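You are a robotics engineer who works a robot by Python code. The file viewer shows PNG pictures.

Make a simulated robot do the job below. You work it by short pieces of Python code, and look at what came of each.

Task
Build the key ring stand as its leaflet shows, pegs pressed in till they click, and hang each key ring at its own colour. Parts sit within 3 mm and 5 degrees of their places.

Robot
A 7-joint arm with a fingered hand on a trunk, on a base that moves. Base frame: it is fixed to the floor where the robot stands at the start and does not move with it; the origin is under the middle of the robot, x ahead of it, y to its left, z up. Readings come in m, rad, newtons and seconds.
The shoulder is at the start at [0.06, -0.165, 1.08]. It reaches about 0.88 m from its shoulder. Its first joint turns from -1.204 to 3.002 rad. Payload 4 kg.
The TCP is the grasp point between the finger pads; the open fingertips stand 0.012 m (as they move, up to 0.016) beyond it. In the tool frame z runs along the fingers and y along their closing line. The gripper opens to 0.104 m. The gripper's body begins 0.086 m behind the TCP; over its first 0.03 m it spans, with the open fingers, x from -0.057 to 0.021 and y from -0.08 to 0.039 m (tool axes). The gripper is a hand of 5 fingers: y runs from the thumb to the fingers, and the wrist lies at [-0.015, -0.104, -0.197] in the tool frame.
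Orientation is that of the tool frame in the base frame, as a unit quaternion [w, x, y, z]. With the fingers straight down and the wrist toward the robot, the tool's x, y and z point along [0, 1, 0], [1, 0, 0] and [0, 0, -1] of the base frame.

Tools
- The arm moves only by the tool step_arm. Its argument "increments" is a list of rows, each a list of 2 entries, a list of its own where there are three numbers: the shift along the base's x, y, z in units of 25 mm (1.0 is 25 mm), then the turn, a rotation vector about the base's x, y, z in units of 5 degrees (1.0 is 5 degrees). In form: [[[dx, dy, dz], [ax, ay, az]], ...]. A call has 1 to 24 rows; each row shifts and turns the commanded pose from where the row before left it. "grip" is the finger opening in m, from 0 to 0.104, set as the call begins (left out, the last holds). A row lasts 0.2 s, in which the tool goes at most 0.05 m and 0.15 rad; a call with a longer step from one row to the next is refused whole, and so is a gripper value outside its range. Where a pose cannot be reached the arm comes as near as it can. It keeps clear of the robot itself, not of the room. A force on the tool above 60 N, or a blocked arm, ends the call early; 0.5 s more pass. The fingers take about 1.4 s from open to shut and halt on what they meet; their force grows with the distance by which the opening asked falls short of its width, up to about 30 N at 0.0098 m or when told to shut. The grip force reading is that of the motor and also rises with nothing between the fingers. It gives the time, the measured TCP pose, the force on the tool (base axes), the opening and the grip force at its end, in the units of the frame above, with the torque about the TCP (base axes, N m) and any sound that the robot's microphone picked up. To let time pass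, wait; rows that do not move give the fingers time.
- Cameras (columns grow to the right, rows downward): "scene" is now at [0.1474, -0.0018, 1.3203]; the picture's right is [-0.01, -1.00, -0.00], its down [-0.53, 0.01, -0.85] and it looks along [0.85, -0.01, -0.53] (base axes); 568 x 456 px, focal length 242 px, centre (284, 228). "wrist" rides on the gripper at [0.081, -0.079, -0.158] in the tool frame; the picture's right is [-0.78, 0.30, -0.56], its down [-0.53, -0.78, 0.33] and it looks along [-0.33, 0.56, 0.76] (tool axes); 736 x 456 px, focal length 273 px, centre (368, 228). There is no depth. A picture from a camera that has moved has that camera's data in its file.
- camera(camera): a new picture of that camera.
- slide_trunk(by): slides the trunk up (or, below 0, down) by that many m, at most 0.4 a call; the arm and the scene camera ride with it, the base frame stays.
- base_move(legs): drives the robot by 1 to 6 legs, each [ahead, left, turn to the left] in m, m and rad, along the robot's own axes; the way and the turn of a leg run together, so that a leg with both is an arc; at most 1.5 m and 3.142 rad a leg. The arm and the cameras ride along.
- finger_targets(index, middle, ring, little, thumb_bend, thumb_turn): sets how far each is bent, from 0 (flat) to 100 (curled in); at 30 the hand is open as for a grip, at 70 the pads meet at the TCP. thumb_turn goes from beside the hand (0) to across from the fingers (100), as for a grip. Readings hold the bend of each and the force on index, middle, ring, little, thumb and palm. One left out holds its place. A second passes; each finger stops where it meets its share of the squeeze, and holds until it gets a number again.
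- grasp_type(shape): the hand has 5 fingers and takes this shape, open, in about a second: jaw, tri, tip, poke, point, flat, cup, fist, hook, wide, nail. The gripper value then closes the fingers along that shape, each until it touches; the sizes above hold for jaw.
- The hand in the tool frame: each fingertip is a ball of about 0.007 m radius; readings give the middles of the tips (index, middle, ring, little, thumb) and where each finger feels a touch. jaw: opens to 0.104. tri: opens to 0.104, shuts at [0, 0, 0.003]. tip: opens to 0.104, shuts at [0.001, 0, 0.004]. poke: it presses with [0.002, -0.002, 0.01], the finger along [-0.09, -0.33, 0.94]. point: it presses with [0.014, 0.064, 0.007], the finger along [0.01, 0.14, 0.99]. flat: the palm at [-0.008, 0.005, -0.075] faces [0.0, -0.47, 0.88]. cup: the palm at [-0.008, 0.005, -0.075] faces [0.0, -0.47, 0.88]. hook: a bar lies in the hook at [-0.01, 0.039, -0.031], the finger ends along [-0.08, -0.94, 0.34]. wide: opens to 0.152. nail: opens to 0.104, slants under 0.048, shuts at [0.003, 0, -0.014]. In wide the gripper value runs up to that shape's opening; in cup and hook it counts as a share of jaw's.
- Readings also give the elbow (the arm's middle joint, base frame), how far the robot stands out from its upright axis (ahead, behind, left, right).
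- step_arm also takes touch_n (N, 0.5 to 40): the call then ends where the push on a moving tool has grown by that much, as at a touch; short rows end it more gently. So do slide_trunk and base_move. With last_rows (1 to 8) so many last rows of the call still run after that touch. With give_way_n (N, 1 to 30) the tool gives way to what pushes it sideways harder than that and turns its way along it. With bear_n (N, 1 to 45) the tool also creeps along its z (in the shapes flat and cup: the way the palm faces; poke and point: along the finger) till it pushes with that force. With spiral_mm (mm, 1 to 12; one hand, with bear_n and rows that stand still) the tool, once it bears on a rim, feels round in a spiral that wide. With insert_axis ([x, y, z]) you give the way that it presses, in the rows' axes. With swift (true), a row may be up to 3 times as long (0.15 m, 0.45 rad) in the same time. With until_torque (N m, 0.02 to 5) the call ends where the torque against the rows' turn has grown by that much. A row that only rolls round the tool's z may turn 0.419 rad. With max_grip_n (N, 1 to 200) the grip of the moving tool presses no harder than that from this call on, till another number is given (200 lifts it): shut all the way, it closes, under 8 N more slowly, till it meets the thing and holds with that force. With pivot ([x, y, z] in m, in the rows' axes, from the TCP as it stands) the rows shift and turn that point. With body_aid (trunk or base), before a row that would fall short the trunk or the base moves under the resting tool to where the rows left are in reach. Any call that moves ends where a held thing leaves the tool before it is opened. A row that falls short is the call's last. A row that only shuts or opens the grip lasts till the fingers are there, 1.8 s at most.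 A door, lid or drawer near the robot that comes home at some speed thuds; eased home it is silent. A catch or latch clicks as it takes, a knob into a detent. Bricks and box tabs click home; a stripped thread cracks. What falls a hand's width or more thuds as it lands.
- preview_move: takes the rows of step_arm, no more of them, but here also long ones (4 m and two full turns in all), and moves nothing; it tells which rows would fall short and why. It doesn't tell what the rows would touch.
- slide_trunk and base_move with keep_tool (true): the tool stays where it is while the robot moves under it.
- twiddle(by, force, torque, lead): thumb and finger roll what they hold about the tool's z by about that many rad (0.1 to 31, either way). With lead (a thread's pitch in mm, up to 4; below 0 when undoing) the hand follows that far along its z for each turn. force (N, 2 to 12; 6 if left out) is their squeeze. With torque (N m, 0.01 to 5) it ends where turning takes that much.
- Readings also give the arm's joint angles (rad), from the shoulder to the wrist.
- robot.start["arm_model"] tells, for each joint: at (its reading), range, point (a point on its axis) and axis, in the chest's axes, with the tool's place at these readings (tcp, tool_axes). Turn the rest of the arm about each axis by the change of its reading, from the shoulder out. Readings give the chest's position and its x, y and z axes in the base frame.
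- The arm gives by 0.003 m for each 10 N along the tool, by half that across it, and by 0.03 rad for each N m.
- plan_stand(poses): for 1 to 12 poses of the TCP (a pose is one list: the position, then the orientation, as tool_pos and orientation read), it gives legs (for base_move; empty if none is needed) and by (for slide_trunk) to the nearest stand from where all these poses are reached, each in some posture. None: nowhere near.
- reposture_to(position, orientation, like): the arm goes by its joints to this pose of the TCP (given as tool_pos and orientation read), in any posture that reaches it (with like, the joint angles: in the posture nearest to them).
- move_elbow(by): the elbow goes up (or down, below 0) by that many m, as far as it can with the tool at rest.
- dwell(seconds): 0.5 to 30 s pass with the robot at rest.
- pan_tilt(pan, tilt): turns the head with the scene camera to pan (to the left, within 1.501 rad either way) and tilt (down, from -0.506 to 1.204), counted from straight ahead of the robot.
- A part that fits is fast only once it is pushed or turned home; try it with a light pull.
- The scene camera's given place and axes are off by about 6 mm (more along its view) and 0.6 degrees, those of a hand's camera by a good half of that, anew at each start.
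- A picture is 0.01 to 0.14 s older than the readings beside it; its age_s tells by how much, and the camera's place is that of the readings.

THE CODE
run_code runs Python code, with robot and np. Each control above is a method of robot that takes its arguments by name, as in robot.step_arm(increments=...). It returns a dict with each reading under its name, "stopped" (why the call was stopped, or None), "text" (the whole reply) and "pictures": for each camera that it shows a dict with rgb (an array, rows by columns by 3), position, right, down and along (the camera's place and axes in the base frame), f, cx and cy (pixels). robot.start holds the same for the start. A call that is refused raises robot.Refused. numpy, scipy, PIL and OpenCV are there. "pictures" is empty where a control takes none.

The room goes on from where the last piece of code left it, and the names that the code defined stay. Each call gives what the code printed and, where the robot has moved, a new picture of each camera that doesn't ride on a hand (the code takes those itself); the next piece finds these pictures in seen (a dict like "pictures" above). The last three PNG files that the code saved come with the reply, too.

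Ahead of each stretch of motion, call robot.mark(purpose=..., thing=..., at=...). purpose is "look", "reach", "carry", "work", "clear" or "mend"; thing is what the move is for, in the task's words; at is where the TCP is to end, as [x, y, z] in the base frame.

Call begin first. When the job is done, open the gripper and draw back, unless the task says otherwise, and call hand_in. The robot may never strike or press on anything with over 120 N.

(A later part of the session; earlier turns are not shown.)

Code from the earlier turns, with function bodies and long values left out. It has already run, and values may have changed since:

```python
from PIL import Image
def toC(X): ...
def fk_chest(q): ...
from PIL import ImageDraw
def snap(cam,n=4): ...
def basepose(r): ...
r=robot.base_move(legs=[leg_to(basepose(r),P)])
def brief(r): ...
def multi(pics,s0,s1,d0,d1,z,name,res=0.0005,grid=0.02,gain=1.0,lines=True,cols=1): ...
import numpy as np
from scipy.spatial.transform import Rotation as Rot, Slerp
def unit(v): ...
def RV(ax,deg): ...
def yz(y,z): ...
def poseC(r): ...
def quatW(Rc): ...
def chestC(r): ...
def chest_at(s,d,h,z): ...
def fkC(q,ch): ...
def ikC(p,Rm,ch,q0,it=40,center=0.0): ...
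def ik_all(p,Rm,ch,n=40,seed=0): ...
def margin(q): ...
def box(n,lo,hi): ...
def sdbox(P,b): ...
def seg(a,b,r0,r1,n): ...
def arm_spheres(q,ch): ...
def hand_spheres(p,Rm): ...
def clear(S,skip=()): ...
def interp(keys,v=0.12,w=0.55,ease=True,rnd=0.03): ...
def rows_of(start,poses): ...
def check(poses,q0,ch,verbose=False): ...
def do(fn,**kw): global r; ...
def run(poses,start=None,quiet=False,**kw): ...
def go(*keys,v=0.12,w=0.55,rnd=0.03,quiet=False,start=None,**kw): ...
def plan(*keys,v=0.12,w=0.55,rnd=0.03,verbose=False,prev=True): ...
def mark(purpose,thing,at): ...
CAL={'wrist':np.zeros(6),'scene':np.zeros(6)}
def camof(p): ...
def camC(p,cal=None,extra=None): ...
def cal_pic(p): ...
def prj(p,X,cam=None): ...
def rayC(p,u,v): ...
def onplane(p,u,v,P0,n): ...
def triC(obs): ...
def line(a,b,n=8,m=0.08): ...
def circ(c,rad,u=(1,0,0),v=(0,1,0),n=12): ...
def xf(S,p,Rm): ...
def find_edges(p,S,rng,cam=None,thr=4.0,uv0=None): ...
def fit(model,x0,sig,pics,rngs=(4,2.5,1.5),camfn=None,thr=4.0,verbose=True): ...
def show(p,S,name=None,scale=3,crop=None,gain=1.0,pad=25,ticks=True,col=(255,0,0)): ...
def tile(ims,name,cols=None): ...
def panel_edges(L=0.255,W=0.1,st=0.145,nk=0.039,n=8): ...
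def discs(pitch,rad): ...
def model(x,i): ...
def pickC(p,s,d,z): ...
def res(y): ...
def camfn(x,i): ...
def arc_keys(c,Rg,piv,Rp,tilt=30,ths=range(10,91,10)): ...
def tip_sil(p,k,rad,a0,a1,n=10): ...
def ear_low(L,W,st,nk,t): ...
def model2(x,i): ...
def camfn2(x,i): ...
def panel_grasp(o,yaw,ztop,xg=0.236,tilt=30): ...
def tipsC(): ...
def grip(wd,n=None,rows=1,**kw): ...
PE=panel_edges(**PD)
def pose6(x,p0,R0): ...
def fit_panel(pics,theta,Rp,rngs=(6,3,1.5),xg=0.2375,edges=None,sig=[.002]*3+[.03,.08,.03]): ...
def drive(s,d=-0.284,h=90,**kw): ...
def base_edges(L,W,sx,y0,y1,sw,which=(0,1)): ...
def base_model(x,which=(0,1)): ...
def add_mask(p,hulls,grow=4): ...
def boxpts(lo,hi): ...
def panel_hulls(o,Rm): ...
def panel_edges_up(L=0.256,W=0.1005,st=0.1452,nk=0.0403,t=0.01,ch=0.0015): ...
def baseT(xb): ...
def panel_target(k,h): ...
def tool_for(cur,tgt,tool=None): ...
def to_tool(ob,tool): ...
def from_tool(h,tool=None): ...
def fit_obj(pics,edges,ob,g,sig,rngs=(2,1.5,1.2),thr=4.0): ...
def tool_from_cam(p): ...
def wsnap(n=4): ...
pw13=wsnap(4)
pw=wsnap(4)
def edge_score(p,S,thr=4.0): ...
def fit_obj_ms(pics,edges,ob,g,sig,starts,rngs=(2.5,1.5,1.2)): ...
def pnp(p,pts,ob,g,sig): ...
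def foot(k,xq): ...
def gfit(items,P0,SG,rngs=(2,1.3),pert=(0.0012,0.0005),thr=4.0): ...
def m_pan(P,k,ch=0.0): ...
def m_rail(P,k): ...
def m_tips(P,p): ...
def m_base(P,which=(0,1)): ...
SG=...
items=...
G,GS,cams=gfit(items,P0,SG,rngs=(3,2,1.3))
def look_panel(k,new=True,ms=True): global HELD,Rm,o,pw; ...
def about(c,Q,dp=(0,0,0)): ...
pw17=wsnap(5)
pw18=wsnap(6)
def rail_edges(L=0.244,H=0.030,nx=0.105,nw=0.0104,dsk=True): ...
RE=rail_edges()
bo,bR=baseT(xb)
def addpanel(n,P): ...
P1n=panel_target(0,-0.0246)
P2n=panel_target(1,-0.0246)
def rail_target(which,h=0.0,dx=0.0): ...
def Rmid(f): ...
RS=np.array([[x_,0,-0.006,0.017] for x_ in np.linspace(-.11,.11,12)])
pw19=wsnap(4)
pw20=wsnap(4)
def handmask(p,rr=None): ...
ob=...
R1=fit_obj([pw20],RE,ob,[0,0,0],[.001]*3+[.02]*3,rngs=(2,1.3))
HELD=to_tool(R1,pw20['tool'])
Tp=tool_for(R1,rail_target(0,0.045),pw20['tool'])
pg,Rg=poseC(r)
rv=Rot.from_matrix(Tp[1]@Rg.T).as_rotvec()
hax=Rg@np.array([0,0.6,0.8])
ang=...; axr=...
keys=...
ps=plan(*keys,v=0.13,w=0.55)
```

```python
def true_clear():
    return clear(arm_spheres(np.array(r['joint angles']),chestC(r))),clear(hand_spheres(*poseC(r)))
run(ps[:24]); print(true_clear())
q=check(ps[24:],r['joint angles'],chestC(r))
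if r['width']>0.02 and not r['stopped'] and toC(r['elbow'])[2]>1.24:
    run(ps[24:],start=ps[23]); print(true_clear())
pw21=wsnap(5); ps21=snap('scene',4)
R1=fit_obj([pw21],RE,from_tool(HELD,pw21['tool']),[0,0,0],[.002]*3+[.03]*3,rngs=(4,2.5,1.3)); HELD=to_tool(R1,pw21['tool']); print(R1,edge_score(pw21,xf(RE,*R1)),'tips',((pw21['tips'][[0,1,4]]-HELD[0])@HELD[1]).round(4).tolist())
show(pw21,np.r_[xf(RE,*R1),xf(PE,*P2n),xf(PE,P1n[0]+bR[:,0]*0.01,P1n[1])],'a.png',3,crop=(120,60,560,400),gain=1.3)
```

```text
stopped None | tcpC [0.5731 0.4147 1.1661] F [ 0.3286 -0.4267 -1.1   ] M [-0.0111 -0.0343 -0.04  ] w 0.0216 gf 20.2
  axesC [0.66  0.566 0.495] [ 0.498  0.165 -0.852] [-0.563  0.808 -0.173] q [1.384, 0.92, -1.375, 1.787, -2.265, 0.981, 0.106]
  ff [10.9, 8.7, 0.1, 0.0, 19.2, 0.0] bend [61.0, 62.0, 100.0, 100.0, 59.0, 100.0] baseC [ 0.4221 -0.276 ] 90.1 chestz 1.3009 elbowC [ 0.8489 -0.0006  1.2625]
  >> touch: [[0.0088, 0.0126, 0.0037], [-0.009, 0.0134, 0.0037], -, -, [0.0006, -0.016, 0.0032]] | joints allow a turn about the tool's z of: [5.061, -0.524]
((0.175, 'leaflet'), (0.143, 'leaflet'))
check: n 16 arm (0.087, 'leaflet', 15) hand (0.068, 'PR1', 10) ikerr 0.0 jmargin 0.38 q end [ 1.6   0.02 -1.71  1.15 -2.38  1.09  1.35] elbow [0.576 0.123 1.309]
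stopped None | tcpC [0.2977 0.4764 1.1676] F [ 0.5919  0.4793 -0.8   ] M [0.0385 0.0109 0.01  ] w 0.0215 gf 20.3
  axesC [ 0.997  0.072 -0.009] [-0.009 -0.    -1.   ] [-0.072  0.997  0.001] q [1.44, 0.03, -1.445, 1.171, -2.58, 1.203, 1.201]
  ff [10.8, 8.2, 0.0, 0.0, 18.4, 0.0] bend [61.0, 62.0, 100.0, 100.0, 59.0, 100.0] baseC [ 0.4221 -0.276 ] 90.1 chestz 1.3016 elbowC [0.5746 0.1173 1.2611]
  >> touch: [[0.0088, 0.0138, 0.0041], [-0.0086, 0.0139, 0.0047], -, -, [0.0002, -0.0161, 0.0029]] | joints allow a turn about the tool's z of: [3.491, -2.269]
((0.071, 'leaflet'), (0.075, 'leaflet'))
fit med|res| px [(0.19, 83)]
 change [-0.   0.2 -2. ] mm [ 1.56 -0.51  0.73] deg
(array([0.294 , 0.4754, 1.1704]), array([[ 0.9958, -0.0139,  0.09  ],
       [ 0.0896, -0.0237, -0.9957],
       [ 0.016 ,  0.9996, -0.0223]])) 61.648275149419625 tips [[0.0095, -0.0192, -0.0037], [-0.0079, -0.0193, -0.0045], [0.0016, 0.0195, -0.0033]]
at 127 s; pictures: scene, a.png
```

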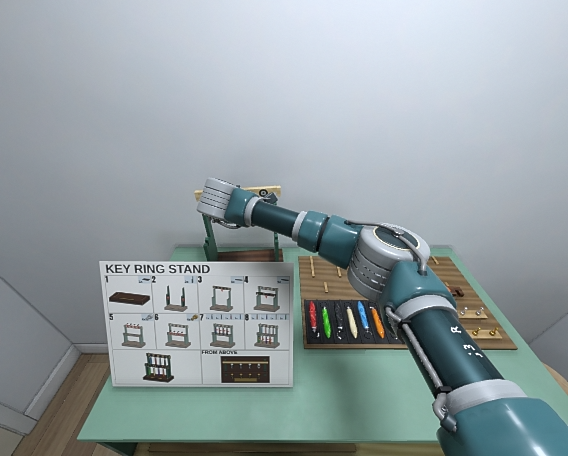

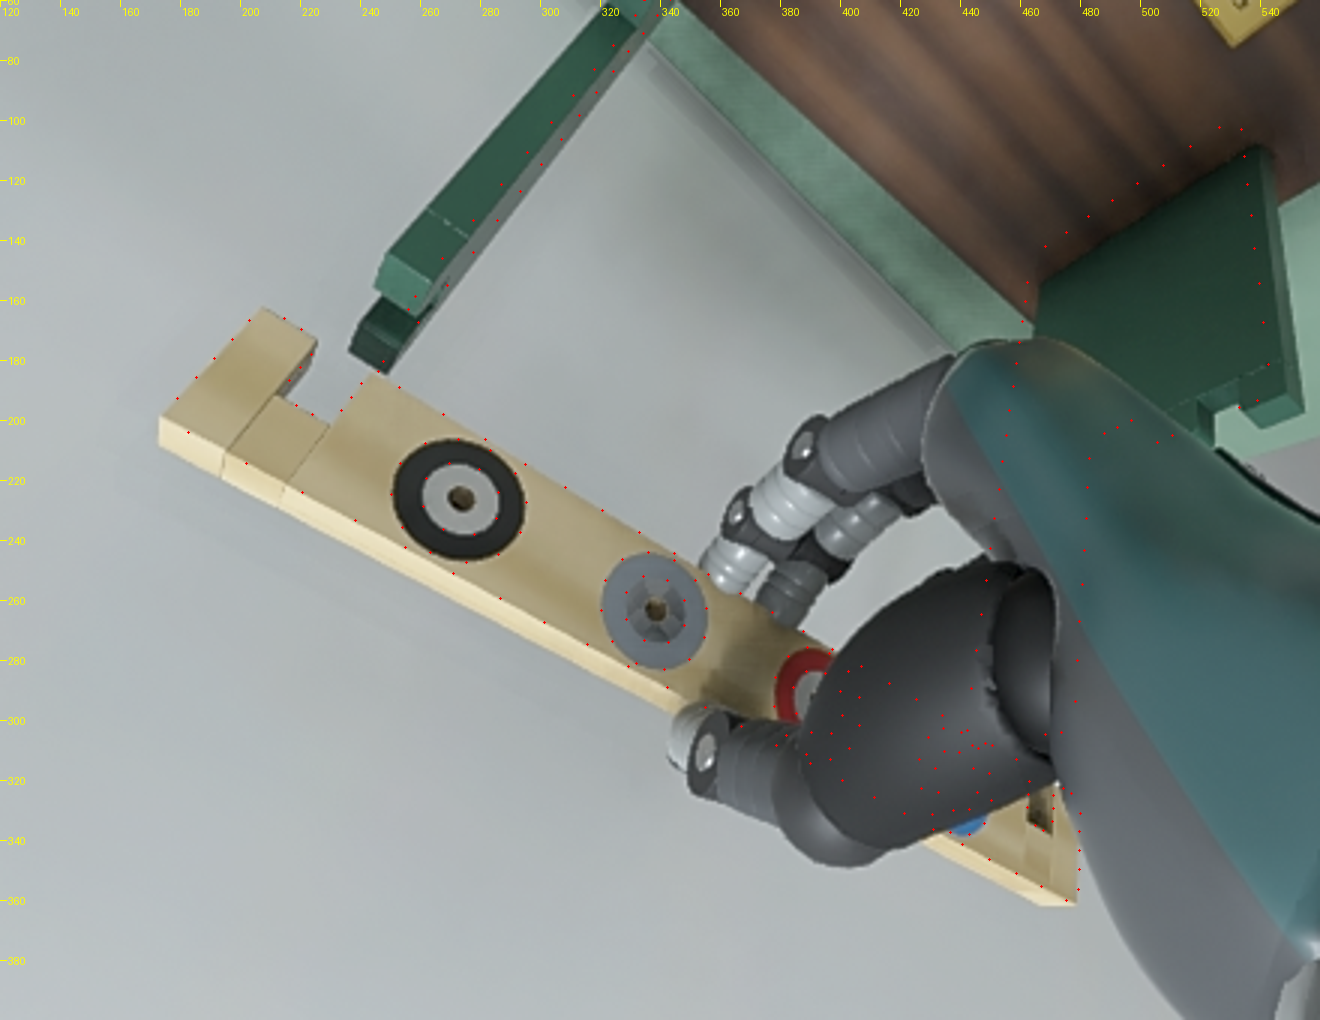

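```python
lib3=r'''
def extrude(poly,t,step=0.008,skipv=(),skipe=()):
    S=[]
    for i,(a,b) in enumerate(zip(poly,poly[1:]+poly[:1])):
        L=np.linalg.norm(np.subtract(a,b));n=max(3,int(L/step));m=min(0.3,0.003/L)
        if i not in skipe:
            for z in (0,-t): S.append(line([*a,z],[*b,z],n,m))
        if i not in skipv: S.append(line([*a,0],[*a,-t],3,.27))
    return np.concatenate(S)
_W,_L,_st=0.1,0.256,0.1452
PPOLY=[(0.026,0),(_L,0),(_L,-.0138),(_L-.015,-.0138),(_L-.015,-.0262),(_L,-.0262),(_L,-.04),(_st,-.04),(_st,-.06),(_st+.015,-.06),(_st+.015,-.0738),(_st,-.0738),(_st,-.0862),(_st+.015,-.0862),(_st+.015,-.1),(0.026,-.1)]
PANEL=dict(E=extrude(PPOLY,0.01,0.012,skipv=(0,2,5,10,13,15),skipe=(15,)),B=[([0,-.1,-.01],[_st,0,0]),([0,-.04,-.01],[_L-.015,0,0]),([0,-.0138,-.01],[_L,0,0]),([0,-.04,-.01],[_L,-.0262,0]),([0,-.0738,-.01],[_st+.015,-.06,0]),([0,-.1,-.01],[_st+.015,-.0862,0])])
RPOLY=[(-.122,.015),(.122,.015),(.122,-.015),(.1102,-.015),(.1102,0),(.0998,0),(.0998,-.015),(-.0998,-.015),(-.0998,0),(-.1102,0),(-.1102,-.015),(-.122,-.015)]
DZ=0.0004
HX=[(k-1.5)*0.048 for k in range(4)]
RAIL=dict(E=np.concatenate([extrude(RPOLY,0.012,0.01)]+[circ([h,0,DZ],0.0135) for h in HX]+[circ([h,0,DZ],0.0079,n=8) for h in HX]),B=[([-.122,0,-.012],[.122,.015,0]),([-.0998,-.015,-.012],[.0998,0,0]),([.1102,-.015,-.012],[.122,0,0]),([-.122,-.015,-.012],[-.1102,0,0])])
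BASE=dict(E=np.concatenate([line([-.13,.08,0],[.13,.08,0],16),line([-.13,-.08,0],[.13,-.08,0],16),line([-.13,-.08,0],[-.13,.08,0],10),line([.13,-.08,0],[.13,.08,0],10)]),B=[([-.13,-.08,-.032],[.13,.08,0])])
def occluded(X,o,objs):
    occ=np.zeros(len(X),bool)
    for M,(p,Rm) in objs:
        a=(X-p)@Rm;d=(o-p)@Rm-a;d=np.where(np.abs(d)<1e-9,1e-9,d)
        for lo,hi in M['B']:
            t0=(np.array(lo)+1e-4-a)/d;t1=(np.array(hi)-1e-4-a)/d;tn=np.minimum(t0,t1).max(1);tf=np.maximum(t0,t1).min(1)
            occ|=(tn<tf)&(tf>0)&(tn<1)
    return occ
def dense(Ed): return np.concatenate([np.c_[Ed[:,:3]+Ed[:,3:]*t,Ed[:,3:]] for t in np.linspace(-.004,.004,9)])
def visible(p,objs,sep=2.2):
    o,M=camC(p);out=[];allp=[];allt=[]
    for Mo,T in objs:
        S=xf(Mo['E'],*T);v=~occluded(S[:,:3],o,objs)&((S[:,:3]-o)@M[:,2]>0.02);out.append(v)
    S=np.concatenate([xf(Mo['E'],*T)[v] for (Mo,T),v in zip(objs,out)]);uv=prj(p,S[:,:3]);tg=prj(p,S[:,:3]+1e-4*S[:,3:])-uv;ln=np.linalg.norm(tg,axis=1);tg/=ln[:,None]
    d=uv[None]-uv[:,None];al=np.abs((d*tg[:,None]).sum(2));pe=np.abs(d[...,0]*tg[:,None,1]-d[...,1]*tg[:,None,0]);par=np.abs(tg@tg.T)>0.95
    D=S[None,:,:3]-S[:,None,:3];off=np.linalg.norm(np.cross(D,S[:,None,3:]),axis=2)>0.002
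    amb=(par&off&(pe<sep)&(al<0.007*ln[:,None]/1e-4)).any(1);i=0
    for v in out:
        n=v.sum();v[np.where(v)[0][amb[i:i+n]]]=False;i+=n
    return out
def scene_pts(p,objs):
    return np.concatenate([xf(M['E'][v],*T) for (M,T),v in zip(objs,visible(p,objs))])
def fit_in(pics,objs,k,g,sig,rngs=(3,2,1.3),thr=4.0):
    M,T=objs[k];Vs=[M['E'][visible(p,objs)[k]] for p in pics];g=np.array(g,float);c=T[0]+T[1]@g
    def ps_(x):
        pc,Rm=pose6(x,c,T[1]);return pc-Rm@g,Rm
    x,sd=fit(lambda x,i:xf(Vs[i],*ps_(x)),np.zeros(6),sig,pics,rngs,thr=thr); print(' change',(x[:3]*1000).round(1),'mm',np.degrees(x[3:]).round(2),'deg  sd',(sd[:3]*1000).round(1),np.degrees(sd[3:]).round(2))
    return ps_(x)
def vpose(v,T,g=(0,0,0)):
    g=np.array(g,float);c=T[0]+T[1]@g;pc,Rm=pose6(np.array(v),c,T[1]);return pc-Rm@g,Rm
'''
open('lib3.py','w').write(lib3); exec(lib3)
def stand(P):
    b=P['base'];bo,bR=baseT(b);out=[(BASE,(bo,bR))]
    for k in (0,1):
        out.append((PANEL,(bo+bR@np.array([(2*k-1)*0.105-0.005,0.0620,-P['sl'][0]]),bR@RV([0,1,0],-90+P['sl'][1+k]))))
    return out
G['sl']=np.array([0.0246,0,0])
def stand_item(p,extra=[],which=(0,1,2),tips=False):
    V=visible(p,stand(G)+extra)
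    return (p,lambda P:np.concatenate([xf(M['E'][V[j]],*T) for j,(M,T) in enumerate(stand(P)) if j in which]))
V21=visible(pw21,stand(G)+[(RAIL,R1)])
V18=visible(pw18,[(RAIL,(np.array([.6043,.3546,.9096]),RV([0,0,1],179.2)))])[0]
def m_railfull(P,V): return xf(RAIL['E'][V],np.r_[P['r1'][:2],P['z'][1]-DZ],RV([0,0,1],180+P['r1'][2]))
V19=visible(pw19,[(RAIL,(np.array([.6043,.3546,.9096]),RV([0,0,1],179.2)))])[0]
pw13b=dict(pw13);pw13b['mask']=handmask(pw13);pw13b['mask'][215:360,325:430]=255
it18=stand_item(pw18)
items2=items[:5]+items[6:8]+[stand_item(pw17),(pw18,lambda P:np.r_[it18[1](P),m_railfull(P,V18)]),(pw19,lambda P:m_railfull(P,V19)),stand_item(pw21,[(RAIL,R1)])]+items[9:]
P0=dict(G);P0['cw']=np.zeros(6)+G['cw'];SG['sl']=[.001,.3,.3];P0['r1']=[.6043,.354,-0.85];P0['f']=[0.];SG['f']=1e-5
G2,GS,cams=gfit(items2,P0,SG,rngs=(4.5,3,2,1.3),pert=(0.002,0.0007))
for k in G2: print(k,G2[k],GS[k])
```

```text
res [(0.18, 84), (0.08, 124), (0.12, 68), (0.19, 98), (0.2, 69), (0.11, 99), (0.08, 36), (0.27, 186), (0.25, 195), (0.25, 114), (0.17, 129), (0.17, 176), (0.26, 134)]
pert rms deg,mm 0.07 0.37
cw [ 0.0054  0.0105 -0.0016 -0.0025  0.0023  0.0004] [0.0009 0.0009 0.0009 0.0003 0.0004 0.0006]
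cs [-0.0034  0.0053  0.0021  0.0016  0.0014  0.0032] [0.0024 0.0025 0.0016 0.0016 0.0016 0.0012]
f [0.] [0.]
p1 [ 0.4931  0.5074 -0.4988] [0.0007 0.0005 0.0813]
p2 [ 0.7712  0.5049 -0.439 ] [0.0007 0.0004 0.08  ]
r1 [ 0.604   0.3538 -0.9231] [0.0003 0.0004 0.0748]
r2 [ 0.8604  0.3484 -5.0608] [0.0002 0.0003 0.0948]
z [0.9073 0.9095] [0.0005 0.0005]
pd [0.2563 0.1001 0.1452 0.0402] [0.0007 0.0002 0.0007 0.0001]
dd [0.048  0.0135] [0.0001 0.    ]
tr [0.006  0.0079] [0.0001 0.0002]
base [ 0.2973  0.4379  0.9122  4.5793  0.2605  0.1601  0.1053 -0.0384  0.0622  0.0105] [0.0004 0.0006 0.0006 0.0622 0.0004 0.0003 0.0002 0.0002 0.0002 0.0001]
sl [ 0.0237 -0.2256 -0.0266] [0.0003 0.0715 0.0537]
at 127 s; pictures: none, as the robot has not moved
```

```python
G=G2; CAL['wrist']=G['cw'].copy();CAL['scene']=G['cs'].copy(); xb=G['base'].copy(); bo,bR=baseT(xb)
STAND=stand(G)
def fit_stand(p,extra=[],parts=None,sig=(.001,.001,.001,.002,.002,.003),rngs=(3,2,1.3),g=(0,0.04,0.2),use=None):
    parts=parts or STAND;V=visible(p,parts+extra);T0=parts[0][1]
    S=np.concatenate([xf(M['E'][V[j]],*to_tool(T,T0)) for j,(M,T) in enumerate(parts) if use is None or j in use])
    x,sd=fit(lambda x,i:xf(S,*vpose(x,T0,g)),np.zeros(6),sig,[p],rngs); print(' stand shift',(x[:3]*1000).round(1),np.degrees(x[3:]).round(2),'sd',(sd[:3]*1000).round(1))
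    T1=vpose(x,T0,g); return [(M,from_tool(to_tool(T,T0),T1)) for M,T in parts]
def rail_goal(ST,which,h=0.0,dx=0.0):
    T0=ST[0][1]; yy=0.042 if which==0 else -0.018; zz=-G['sl'][0]+(0.241 if which==0 else 0.1452)
    return T0[0]+T0[1]@np.array([dx,yy-0.006,zz+h]),T0[1]@RV([1,0,0],90)
def look_rail(which,new=True,crop=(140,100,500,380)):
    global pw,R1,HELD,ST
    if new: pw=wsnap(5)
    R1=from_tool(HELD,pw['tool'])
    R1=fit_in([pw],STAND+[(RAIL,R1)],len(STAND),[0,0,-.005],[.001]*3+[.02]*3); HELD=to_tool(R1,pw['tool'])
    ST=fit_stand(pw,[(RAIL,R1)])
    Tg=rail_goal(ST,which);e=np.array([(R1[0]+R1[1]@np.array([x_,0,-.006])-Tg[0]-Tg[1]@np.array([x_,0,-.006]))@ST[0][1][1] for x_ in (-.105,.105)])
    print('rail err L,R (mm)',(e*1000).round(1).tolist(),'roll',np.degrees(Rot.from_matrix(Tg[1].T@R1[1]).as_rotvec()[0]).round(1))
    show(pw,scene_pts(pw,ST+[(RAIL,R1)]),'a.png',3.5,crop=crop,gain=1.3); return e
pw=pw21; e=look_rail(0,False)
```

```text
fit med|res| px [(0.16, 110)]
 change [ 0.2  0.9 -0. ] mm [ 0.15 -0.08 -0.09] deg  sd [0.1 0.2 0.1] [0.46 0.08 0.14]
fit med|res| px [(0.18, 129)]
 stand shift [-0.9 -0.6 -1.4] [-0.24 -0.02  0.1 ] sd [0.1 0.2 0.2]
rail err L,R (mm) [[0.9, 2.2, 40.6], [0.9, 3.5, 44.3]] roll 1.7
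at 127 s; pictures: a.png
```

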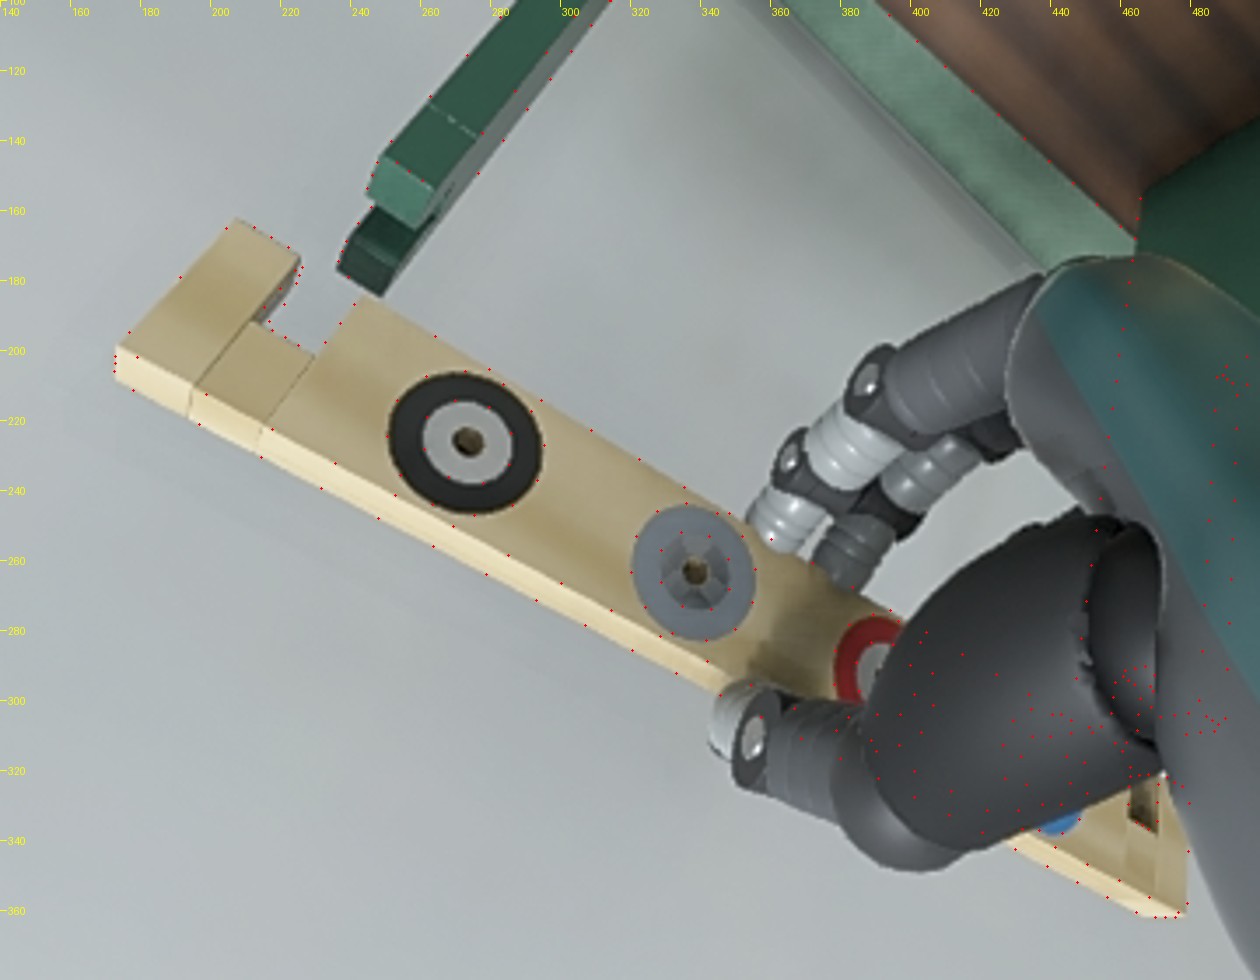

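```python
mark('work','the top rail',tool_for(R1,rail_goal(ST,0,0),pw['tool'])[0])
go(tool_for(R1,rail_goal(ST,0,0.035),pw['tool']),tool_for(R1,rail_goal(ST,0,0.019),pw['tool']),start=pw['tool'],v=0.015,w=0.05,rnd=0.002,touch_n=3)
e=look_rail(0,crop=(160,140,330,260))
```

```text
stopped None | tcpC [0.2963 0.4734 1.1451] F [ 0.4121  0.0127 -0.6   ] M [-0.0069 -0.0123 -0.01  ] w 0.0217 gf 20.0
  axesC [ 0.997  0.071 -0.026] [-0.024 -0.026 -0.999] [-0.072  0.997 -0.024] q [1.407, 0.028, -1.449, 1.166, -2.583, 1.187, 1.218]
  ff [11.4, 8.0, 0.0, 0.0, 18.8, 0.0] bend [61.0, 62.0, 100.0, 100.0, 59.0, 100.0] baseC [ 0.4221 -0.276 ] 90.1 chestz 1.3016 elbowC [0.5767 0.1181 1.2472]
  >> touch: [[0.0089, 0.0134, 0.0038], [-0.0094, 0.0138, 0.0036], -, -, [0.0003, -0.0157, 0.0021]] | joints allow a turn about the tool's z of: [3.316, -2.269]
fit med|res| px [(0.19, 105)]
 change [-0.  0. -0.] mm [ 0.26 -0.09  0.  ] deg  sd [0.1 0.2 0.1] [0.45 0.08 0.17]
fit med|res| px [(0.16, 111)]
 stand shift [-0.6 -1.1 -0.9] [-0.22 -0.02  0.07] sd [0.1 0.2 0.2]
rail err L,R (mm) [[-1.0, -0.1, 18.7], [-1.0, 0.8, 18.6]] roll 0.5
at 130 s; pictures: scene, a.png
```

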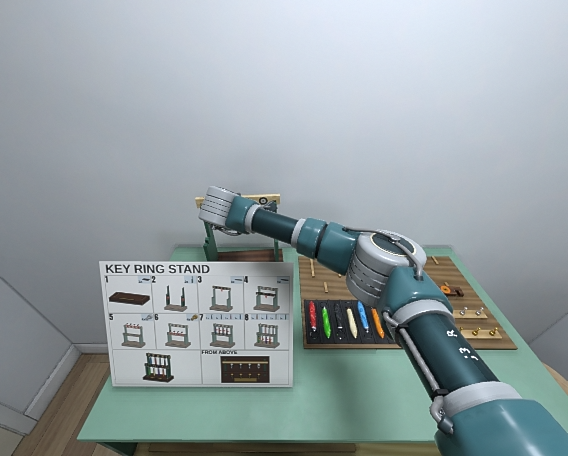

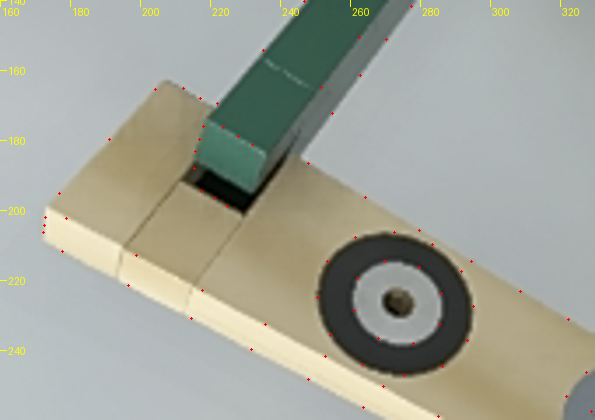

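```python
pt,Rt=pw['tool']
p1=pt+bR@np.array([0.0009,-0.0003,-0.002])
go(p1,p1-[0,0,0.02],start=pw['tool'],v=0.01,rnd=0.001,touch_n=3)
e=look_rail(0,crop=(160,140,330,260))
```

```text
stopped stopped in row 9: the force on the tool changed by as much as was asked; the commanded pose now lies on the row's line, as far along as the tool got | tcpC [0.2946 0.473  1.1358] F [0.2342 0.2741 0.4   ] M [-0.0031 -0.136  -0.01  ] w 0.0212 gf 20.1
  axesC [ 0.997  0.07  -0.025] [-0.023 -0.026 -0.999] [-0.071  0.997 -0.024] q [1.393, 0.026, -1.457, 1.159, -2.599, 1.176, 1.227]
  ff [10.9, 8.4, 0.0, 0.0, 19.2, 0.0] bend [63.0, 62.0, 100.0, 100.0, 59.0, 100.0] baseC [ 0.4221 -0.276 ] 90.1 chestz 1.3016 elbowC [0.5777 0.1231 1.2402]
  >> touch: [[0.0091, 0.0118, 0.0034], [-0.0092, 0.0134, 0.0039], -, -, [0.0, -0.0169, 0.0037]] | joints allow a turn about the tool's z of: [3.316, -1.92] | stopped in row 9: the force on the tool changed by as much as was asked; the commanded pose now lies on the row's line, as far along as the tool got
fit med|res| px [(0.32, 32)]
 change [ 0.3 -0.4 -0.1] mm [-0.28  0.04  0.69] deg  sd [0.2 0.4 0.2] [0.89 0.32 0.59]
fit med|res| px [(0.2, 112)]
 stand shift [-1.8 -1.4 -0.9] [-0.25 -0.17 -0.06] sd [0.1 0.2 0.2]
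rail err L,R (mm) [[0.2, -1.9, 8.5], [0.1, 1.9, 8.0]] roll 0.3
at 132 s; pictures: scene, a.png
```

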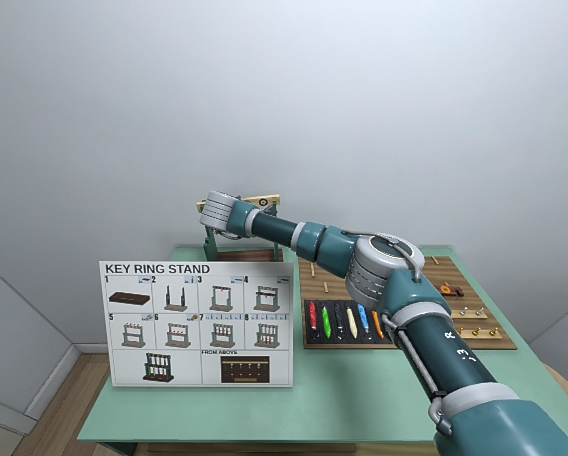

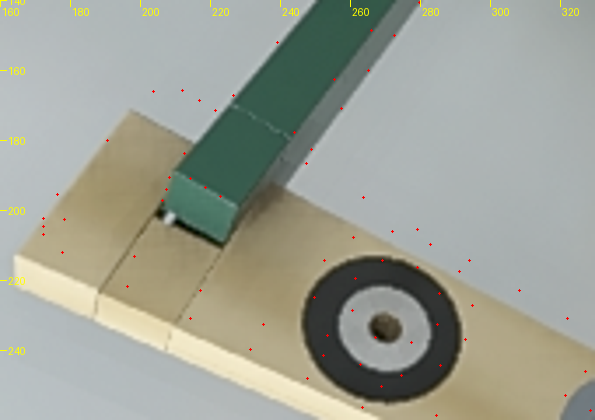

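```python
def refit_rail(starts=None):
    global R1,HELD
    V=RAIL['E'][visible(pw,STAND+[(RAIL,R1)])[-1]]
    starts=starts or [[0,0,0,*(R1[1][:,2]*a)] for a in np.arange(-.09,.091,.015)]
    R1=fit_obj_ms([pw],V,R1,[0,0,-.005],[.001]*3+[.02]*3,starts); HELD=to_tool(R1,pw['tool'])
refit_rail(); e=look_rail(0,False)
PR=fit_in([pw],ST+[(RAIL,R1)],2,[0.24,-.02,-.005],[.001,.0005,.0005,.001,.01,.002])
Tg=rail_goal(ST,0); nt=R1[0]+R1[1]@np.array([0.105,-0.015,-.006]); print('notch mouth in right panel frame',(nt-PR[0])@PR[1]-[0.241,-0.02,-0.005])
tile([show(pw,scene_pts(pw,ST[:2]+[(PANEL,PR),(RAIL,R1)]),None,7,crop=(160,150,270,250),gain=1.3),show(pw,None,None,7,crop=(425,290,495,390),gain=1.5)],'a.png')
```

```text
score 71 of 159
fit med|res| px [(0.19, 96)]
 change [-0.  0.  0.] mm [-0.04 -0.   -0.04] deg  sd [0.1 0.3 0.1] [0.48 0.09 0.23]
fit med|res| px [(0.22, 121)]
 stand shift [-1.8 -1.4 -0.8] [-0.26 -0.15 -0.07] sd [0.1 0.2 0.2]
rail err L,R (mm) [[0.0, -0.3, 2.8], [-0.4, 0.9, 15.5]] roll -0.1
fit med|res| px [(0.16, 61)]
 change [-0.2  0.1 -0.1] mm [ 0.01 -0.13  0.03] deg  sd [0.1 0.2 0.2] [0.06 0.07 0.08]
notch mouth in right panel frame [ 0.0007  0.0008 -0.0008]
at 132 s; pictures: a.png
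```

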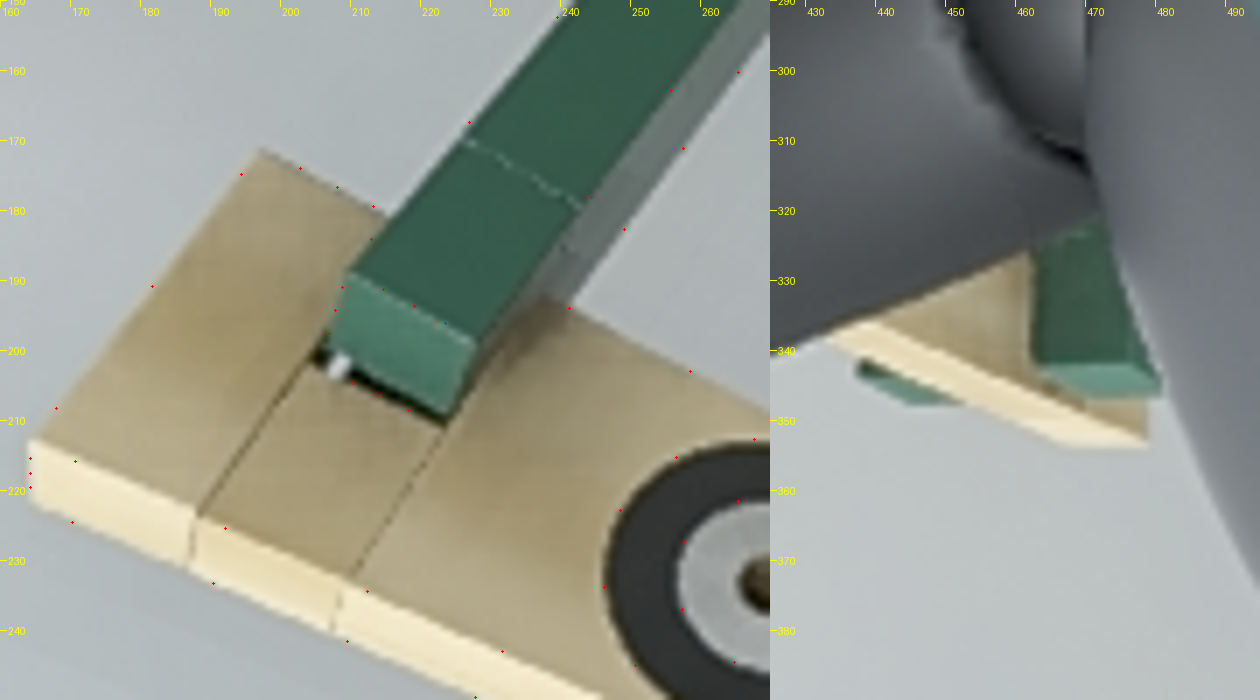

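```python
pt,Rt=pw['tool']
go((pt+[0,0,0.004],RV(bR[:,1],-2.3)@Rt),pt+[0,0,0.004]-0.001*bR[:,0],start=pw['tool'],v=0.006,w=0.05,rnd=0.001)
pw=wsnap(5); R1=from_tool(HELD,pw['tool']); refit_rail(); e=look_rail(0,False,crop=(160,140,330,260))
def right_mouth(which=0):
    PR=fit_in([pw],ST+[(RAIL,R1)],2,[0.24,-.02,-.005],[.001,.0005,.0005,.001,.01,.002])
    nt=R1[0]+R1[1]@np.array([0.105,-0.015,-.006]); d=(nt-PR[0])@PR[1]-([0.241,-0.02,-0.005] if which==0 else [0.1452,-.08,-.005]); print('right notch mouth x,y,z (mm)',(np.array([-d[2],d[1],d[0]])*1000).round(1))
right_mouth()
```

```text
stopped None | tcpC [0.2947 0.4728 1.1399] F [ 0.6064  0.7952 -0.5   ] M [-0.0069 -0.0123  0.02  ] w 0.0215 gf 19.6
  axesC [0.997 0.07  0.007] [ 0.009 -0.029 -1.   ] [-0.07   0.997 -0.029] q [1.443, 0.021, -1.527, 1.157, -2.543, 1.178, 1.243]
  ff [13.3, 6.1, 0.0, 0.0, 18.8, 0.1] bend [62.0, 63.0, 100.0, 100.0, 59.0, 99.0] baseC [ 0.4221 -0.276 ] 90.0 chestz 1.3018 elbowC [0.5736 0.1205 1.2585]
  >> touch: [[0.0076, 0.0138, 0.0041], [-0.0087, 0.0118, 0.0032], -, -, [0.0037, -0.0173, 0.0035]] | joints allow a turn about the tool's z of: [3.316, -1.92]
 score 21 of 167
fit med|res| px [(0.61, 41)]
 change [ 0.3  0.1 -0.1] mm [ 0.22  0.37 -0.39] deg  sd [0.1 0.4 0.2] [1.   0.18 0.38]
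fit med|res| px [(0.14, 114)]
 stand shift [-0.5 -1.6  0.8] [-0.2  -0.03  0.06] sd [0.1 0.2 0.2]
rail err L,R (mm) [[0.3, 0.2, 4.8], [-0.4, -0.5, 21.8]] roll -0.5
fit med|res| px [(0.19, 69)]
 change [-0.   0.1  0.1] mm [ 0.01  0.   -0.  ] deg  sd [0.1 0.3 0.4] [0.06 0.07 0.08]
right notch mouth x,y,z (mm) [ 0.9 -0.7  6.7]
at 134 s; pictures: scene, a.png
```

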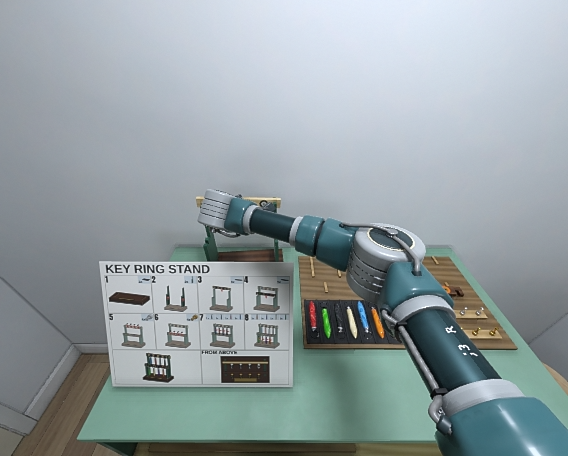

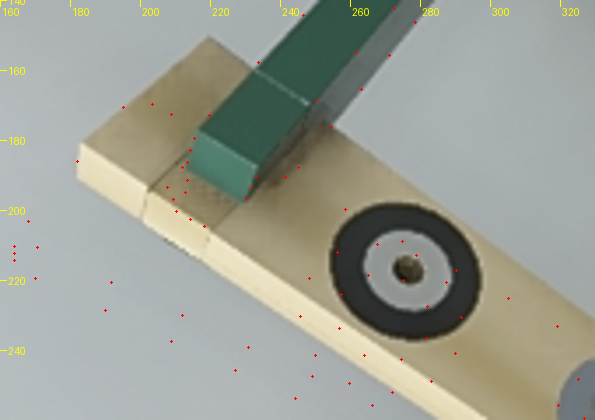

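```python
refit_rail([[0,0,dz,*(R1[1][:,2]*a)] for a in np.arange(-.2,0.01,.02) for dz in (0,-0.002)]); e=look_rail(0,False); right_mouth()
tile([show(pw,scene_pts(pw,ST+[(RAIL,R1)]),None,3,crop=(160,130,500,390),gain=1.3),show(pw,None,None,7,crop=(425,290,495,400),gain=1.5)],'a.png')
```

```text
score 75 of 165
fit med|res| px [(0.15, 109)]
 change [ 0.  -0.1  0. ] mm [0.09 0.01 0.01] deg  sd [0.1 0.2 0.1] [0.44 0.08 0.15]
fit med|res| px [(0.14, 118)]
 stand shift [-0.5 -1.6  0.7] [-0.19 -0.03  0.07] sd [0.1 0.2 0.2]
rail err L,R (mm) [[1.0, -0.4, 20.9], [0.5, 0.6, 6.0]] roll -0.3
fit med|res| px [(0.14, 68)]
 change [-0.   0.1 -0. ] mm [ 0.01 -0.01  0.01] deg  sd [0.1 0.3 0.3] [0.06 0.06 0.08]
right notch mouth x,y,z (mm) [-0.5  0.4 -8.9]
at 134 s; pictures: a.png
```

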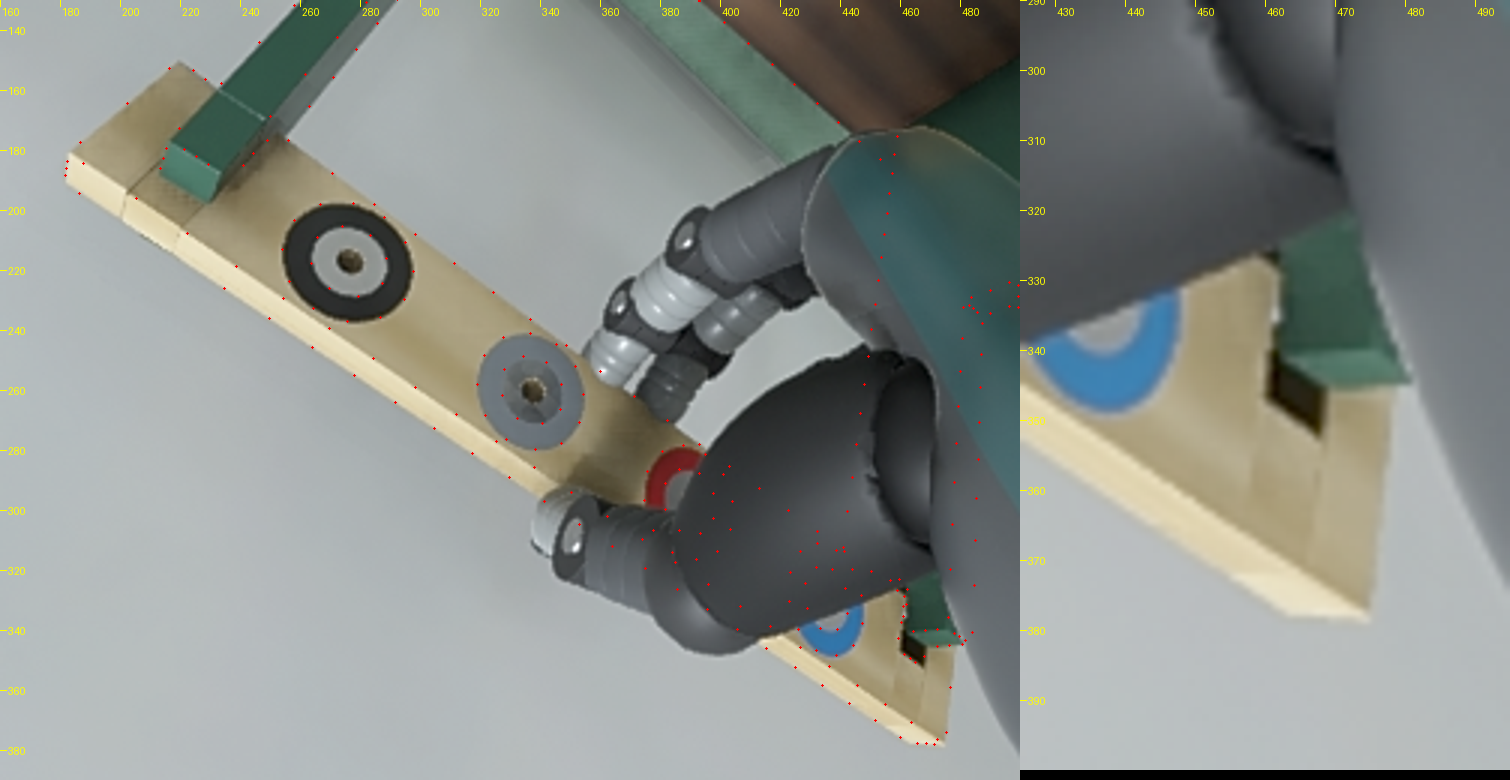

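```python
pt,Rt=pw['tool']
go((pt+[0,0,-0.005]-0.0005*bR[:,0],RV(bR[:,1],-1.5)@Rt),pt+[0,0,-0.008]-0.0005*bR[:,0],start=pw['tool'],v=0.006,w=0.03,rnd=0.001,touch_n=3)
pw=wsnap(5); R1=from_tool(HELD,pw['tool']); refit_rail([[0,0,dz,*(R1[1][:,2]*a)] for a in np.arange(-.08,0.15,.02) for dz in (0,)]); e=look_rail(0,False)
tile([show(pw,scene_pts(pw,ST+[(RAIL,R1)]),None,4,crop=(160,130,300,260),gain=1.3),show(pw,None,None,5,crop=(425,290,495,394),gain=1.5)],'a.png')
```

```text
stopped None | tcpC [0.2966 0.4725 1.1302] F [-0.6862  0.2215 -0.6   ] M [-0.0247  0.0138  0.02  ] w 0.021 gf 19.4
  axesC [0.997 0.068 0.036] [ 0.038 -0.028 -0.999] [-0.067  0.997 -0.03 ] q [1.436, 0.01, -1.543, 1.141, -2.555, 1.182, 1.237]
  ff [11.7, 8.0, 0.1, 0.0, 19.3, 0.1] bend [62.0, 62.0, 100.0, 100.0, 59.0, 100.0] baseC [ 0.4221 -0.276 ] 90.1 chestz 1.3017 elbowC [0.5707 0.1164 1.2549]
  >> touch: [[0.0084, 0.0131, 0.0047], [-0.0096, 0.0132, 0.0046], -, -, [0.0, -0.0171, 0.0023]] | joints allow a turn about the tool's z of: [3.316, -1.745]
 score 75 of 166
fit med|res| px [(0.18, 99)]
 change [-0.   0.1 -0. ] mm [ 0.14 -0.   -0.05] deg  sd [0.1 0.2 0.1] [0.46 0.08 0.16]
fit med|res| px [(0.17, 134)]
 stand shift [-1.4 -0.6  0.7] [-0.15 -0.19 -0.03] sd [0.1 0.2 0.1]
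rail err L,R (mm) [[-0.6, 0.1, 1.4], [-0.7, 0.2, 7.6]] roll 0.2
at 136 s; pictures: scene, a.png
```

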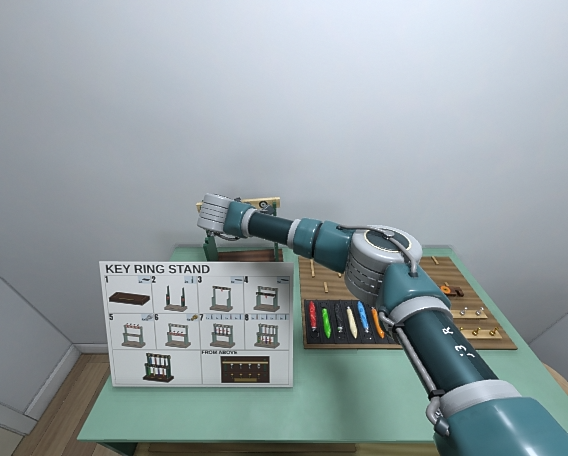

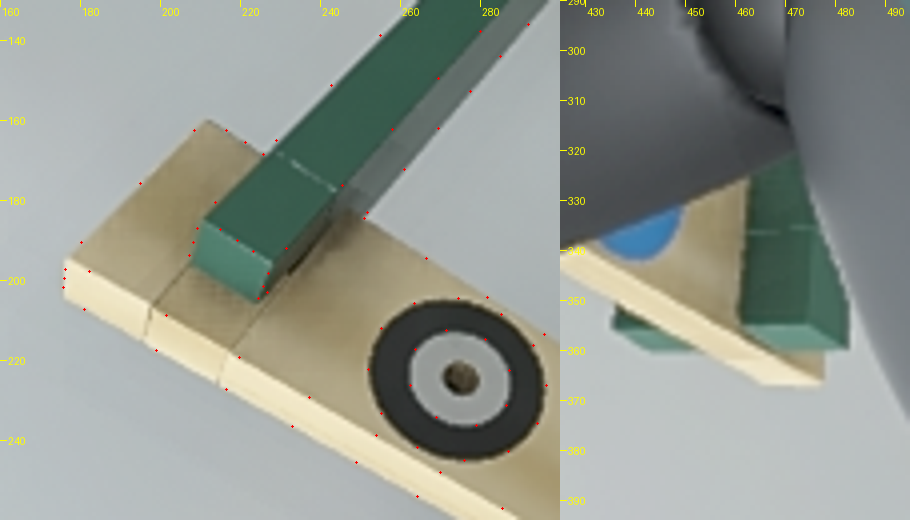

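```python
pt,Rt=pw['tool']
go((pt+[0,0,-0.004]+0.0005*bR[:,0],RV(bR[:,1],1.7)@Rt),pt+[0,0,-0.010]+0.0005*bR[:,0],start=pw['tool'],v=0.006,w=0.03,rnd=0.001,touch_n=6)
pw=wsnap(5); R1=from_tool(HELD,pw['tool']); refit_rail([[0,0,dz,*(R1[1][:,2]*a)] for a in np.arange(-.06,0.061,.02) for dz in (0,0.002)]); e=look_rail(0,False)
tile([show(pw,scene_pts(pw,ST+[(RAIL,R1)]),None,4,crop=(160,130,300,260),gain=1.3),show(pw,None,None,5,crop=(425,290,495,394),gain=1.5)],'a.png')
```

```text
stopped stopped in row 12: the force on the tool changed by as much as was asked; the commanded pose now lies on the row's line, as far along as the tool got | tcpC [0.2955 0.4728 1.1253] F [ 0.0545 -0.1924  2.6   ] M [0.0497 0.118  0.    ] w 0.0201 gf 20.4
  axesC [0.997 0.072 0.008] [ 0.01  -0.025 -1.   ] [-0.072  0.997 -0.026] q [1.422, 0.014, -1.538, 1.138, -2.564, 1.157, 1.253]
  ff [11.4, 6.1, 0.0, 0.1, 20.2, 0.0] bend [63.0, 63.0, 100.0, 100.0, 59.0, 100.0] baseC [ 0.4221 -0.276 ] 90.1 chestz 1.3005 elbowC [0.5704 0.1197 1.251 ]
  >> touch: [[0.0105, 0.0119, 0.0047], [-0.0092, 0.0114, 0.0034], -, -, [0.0001, -0.0184, 0.003]] | joints allow a turn about the tool's z of: [3.316, -1.571] | stopped in row 12: the force on the tool changed by as much as was asked; the commanded pose now lies on the row's line, as far along as the tool got
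 score 75 of 161
fit med|res| px [(0.15, 100)]
 change [ 0. -0.  0.] mm [-0.13 -0.01  0.  ] deg  sd [0.1 0.2 0.1] [0.46 0.08 0.16]
fit med|res| px [(0.21, 142)]
 stand shift [-1.  -2.2  0.7] [-0.29 -0.07  0.05] sd [0.1 0.2 0.1]
rail err L,R (mm) [[-0.4, 0.6, 0.5], [-0.4, 0.5, 0.2]] roll -0.3
at 139 s; pictures: scene, a.png
```

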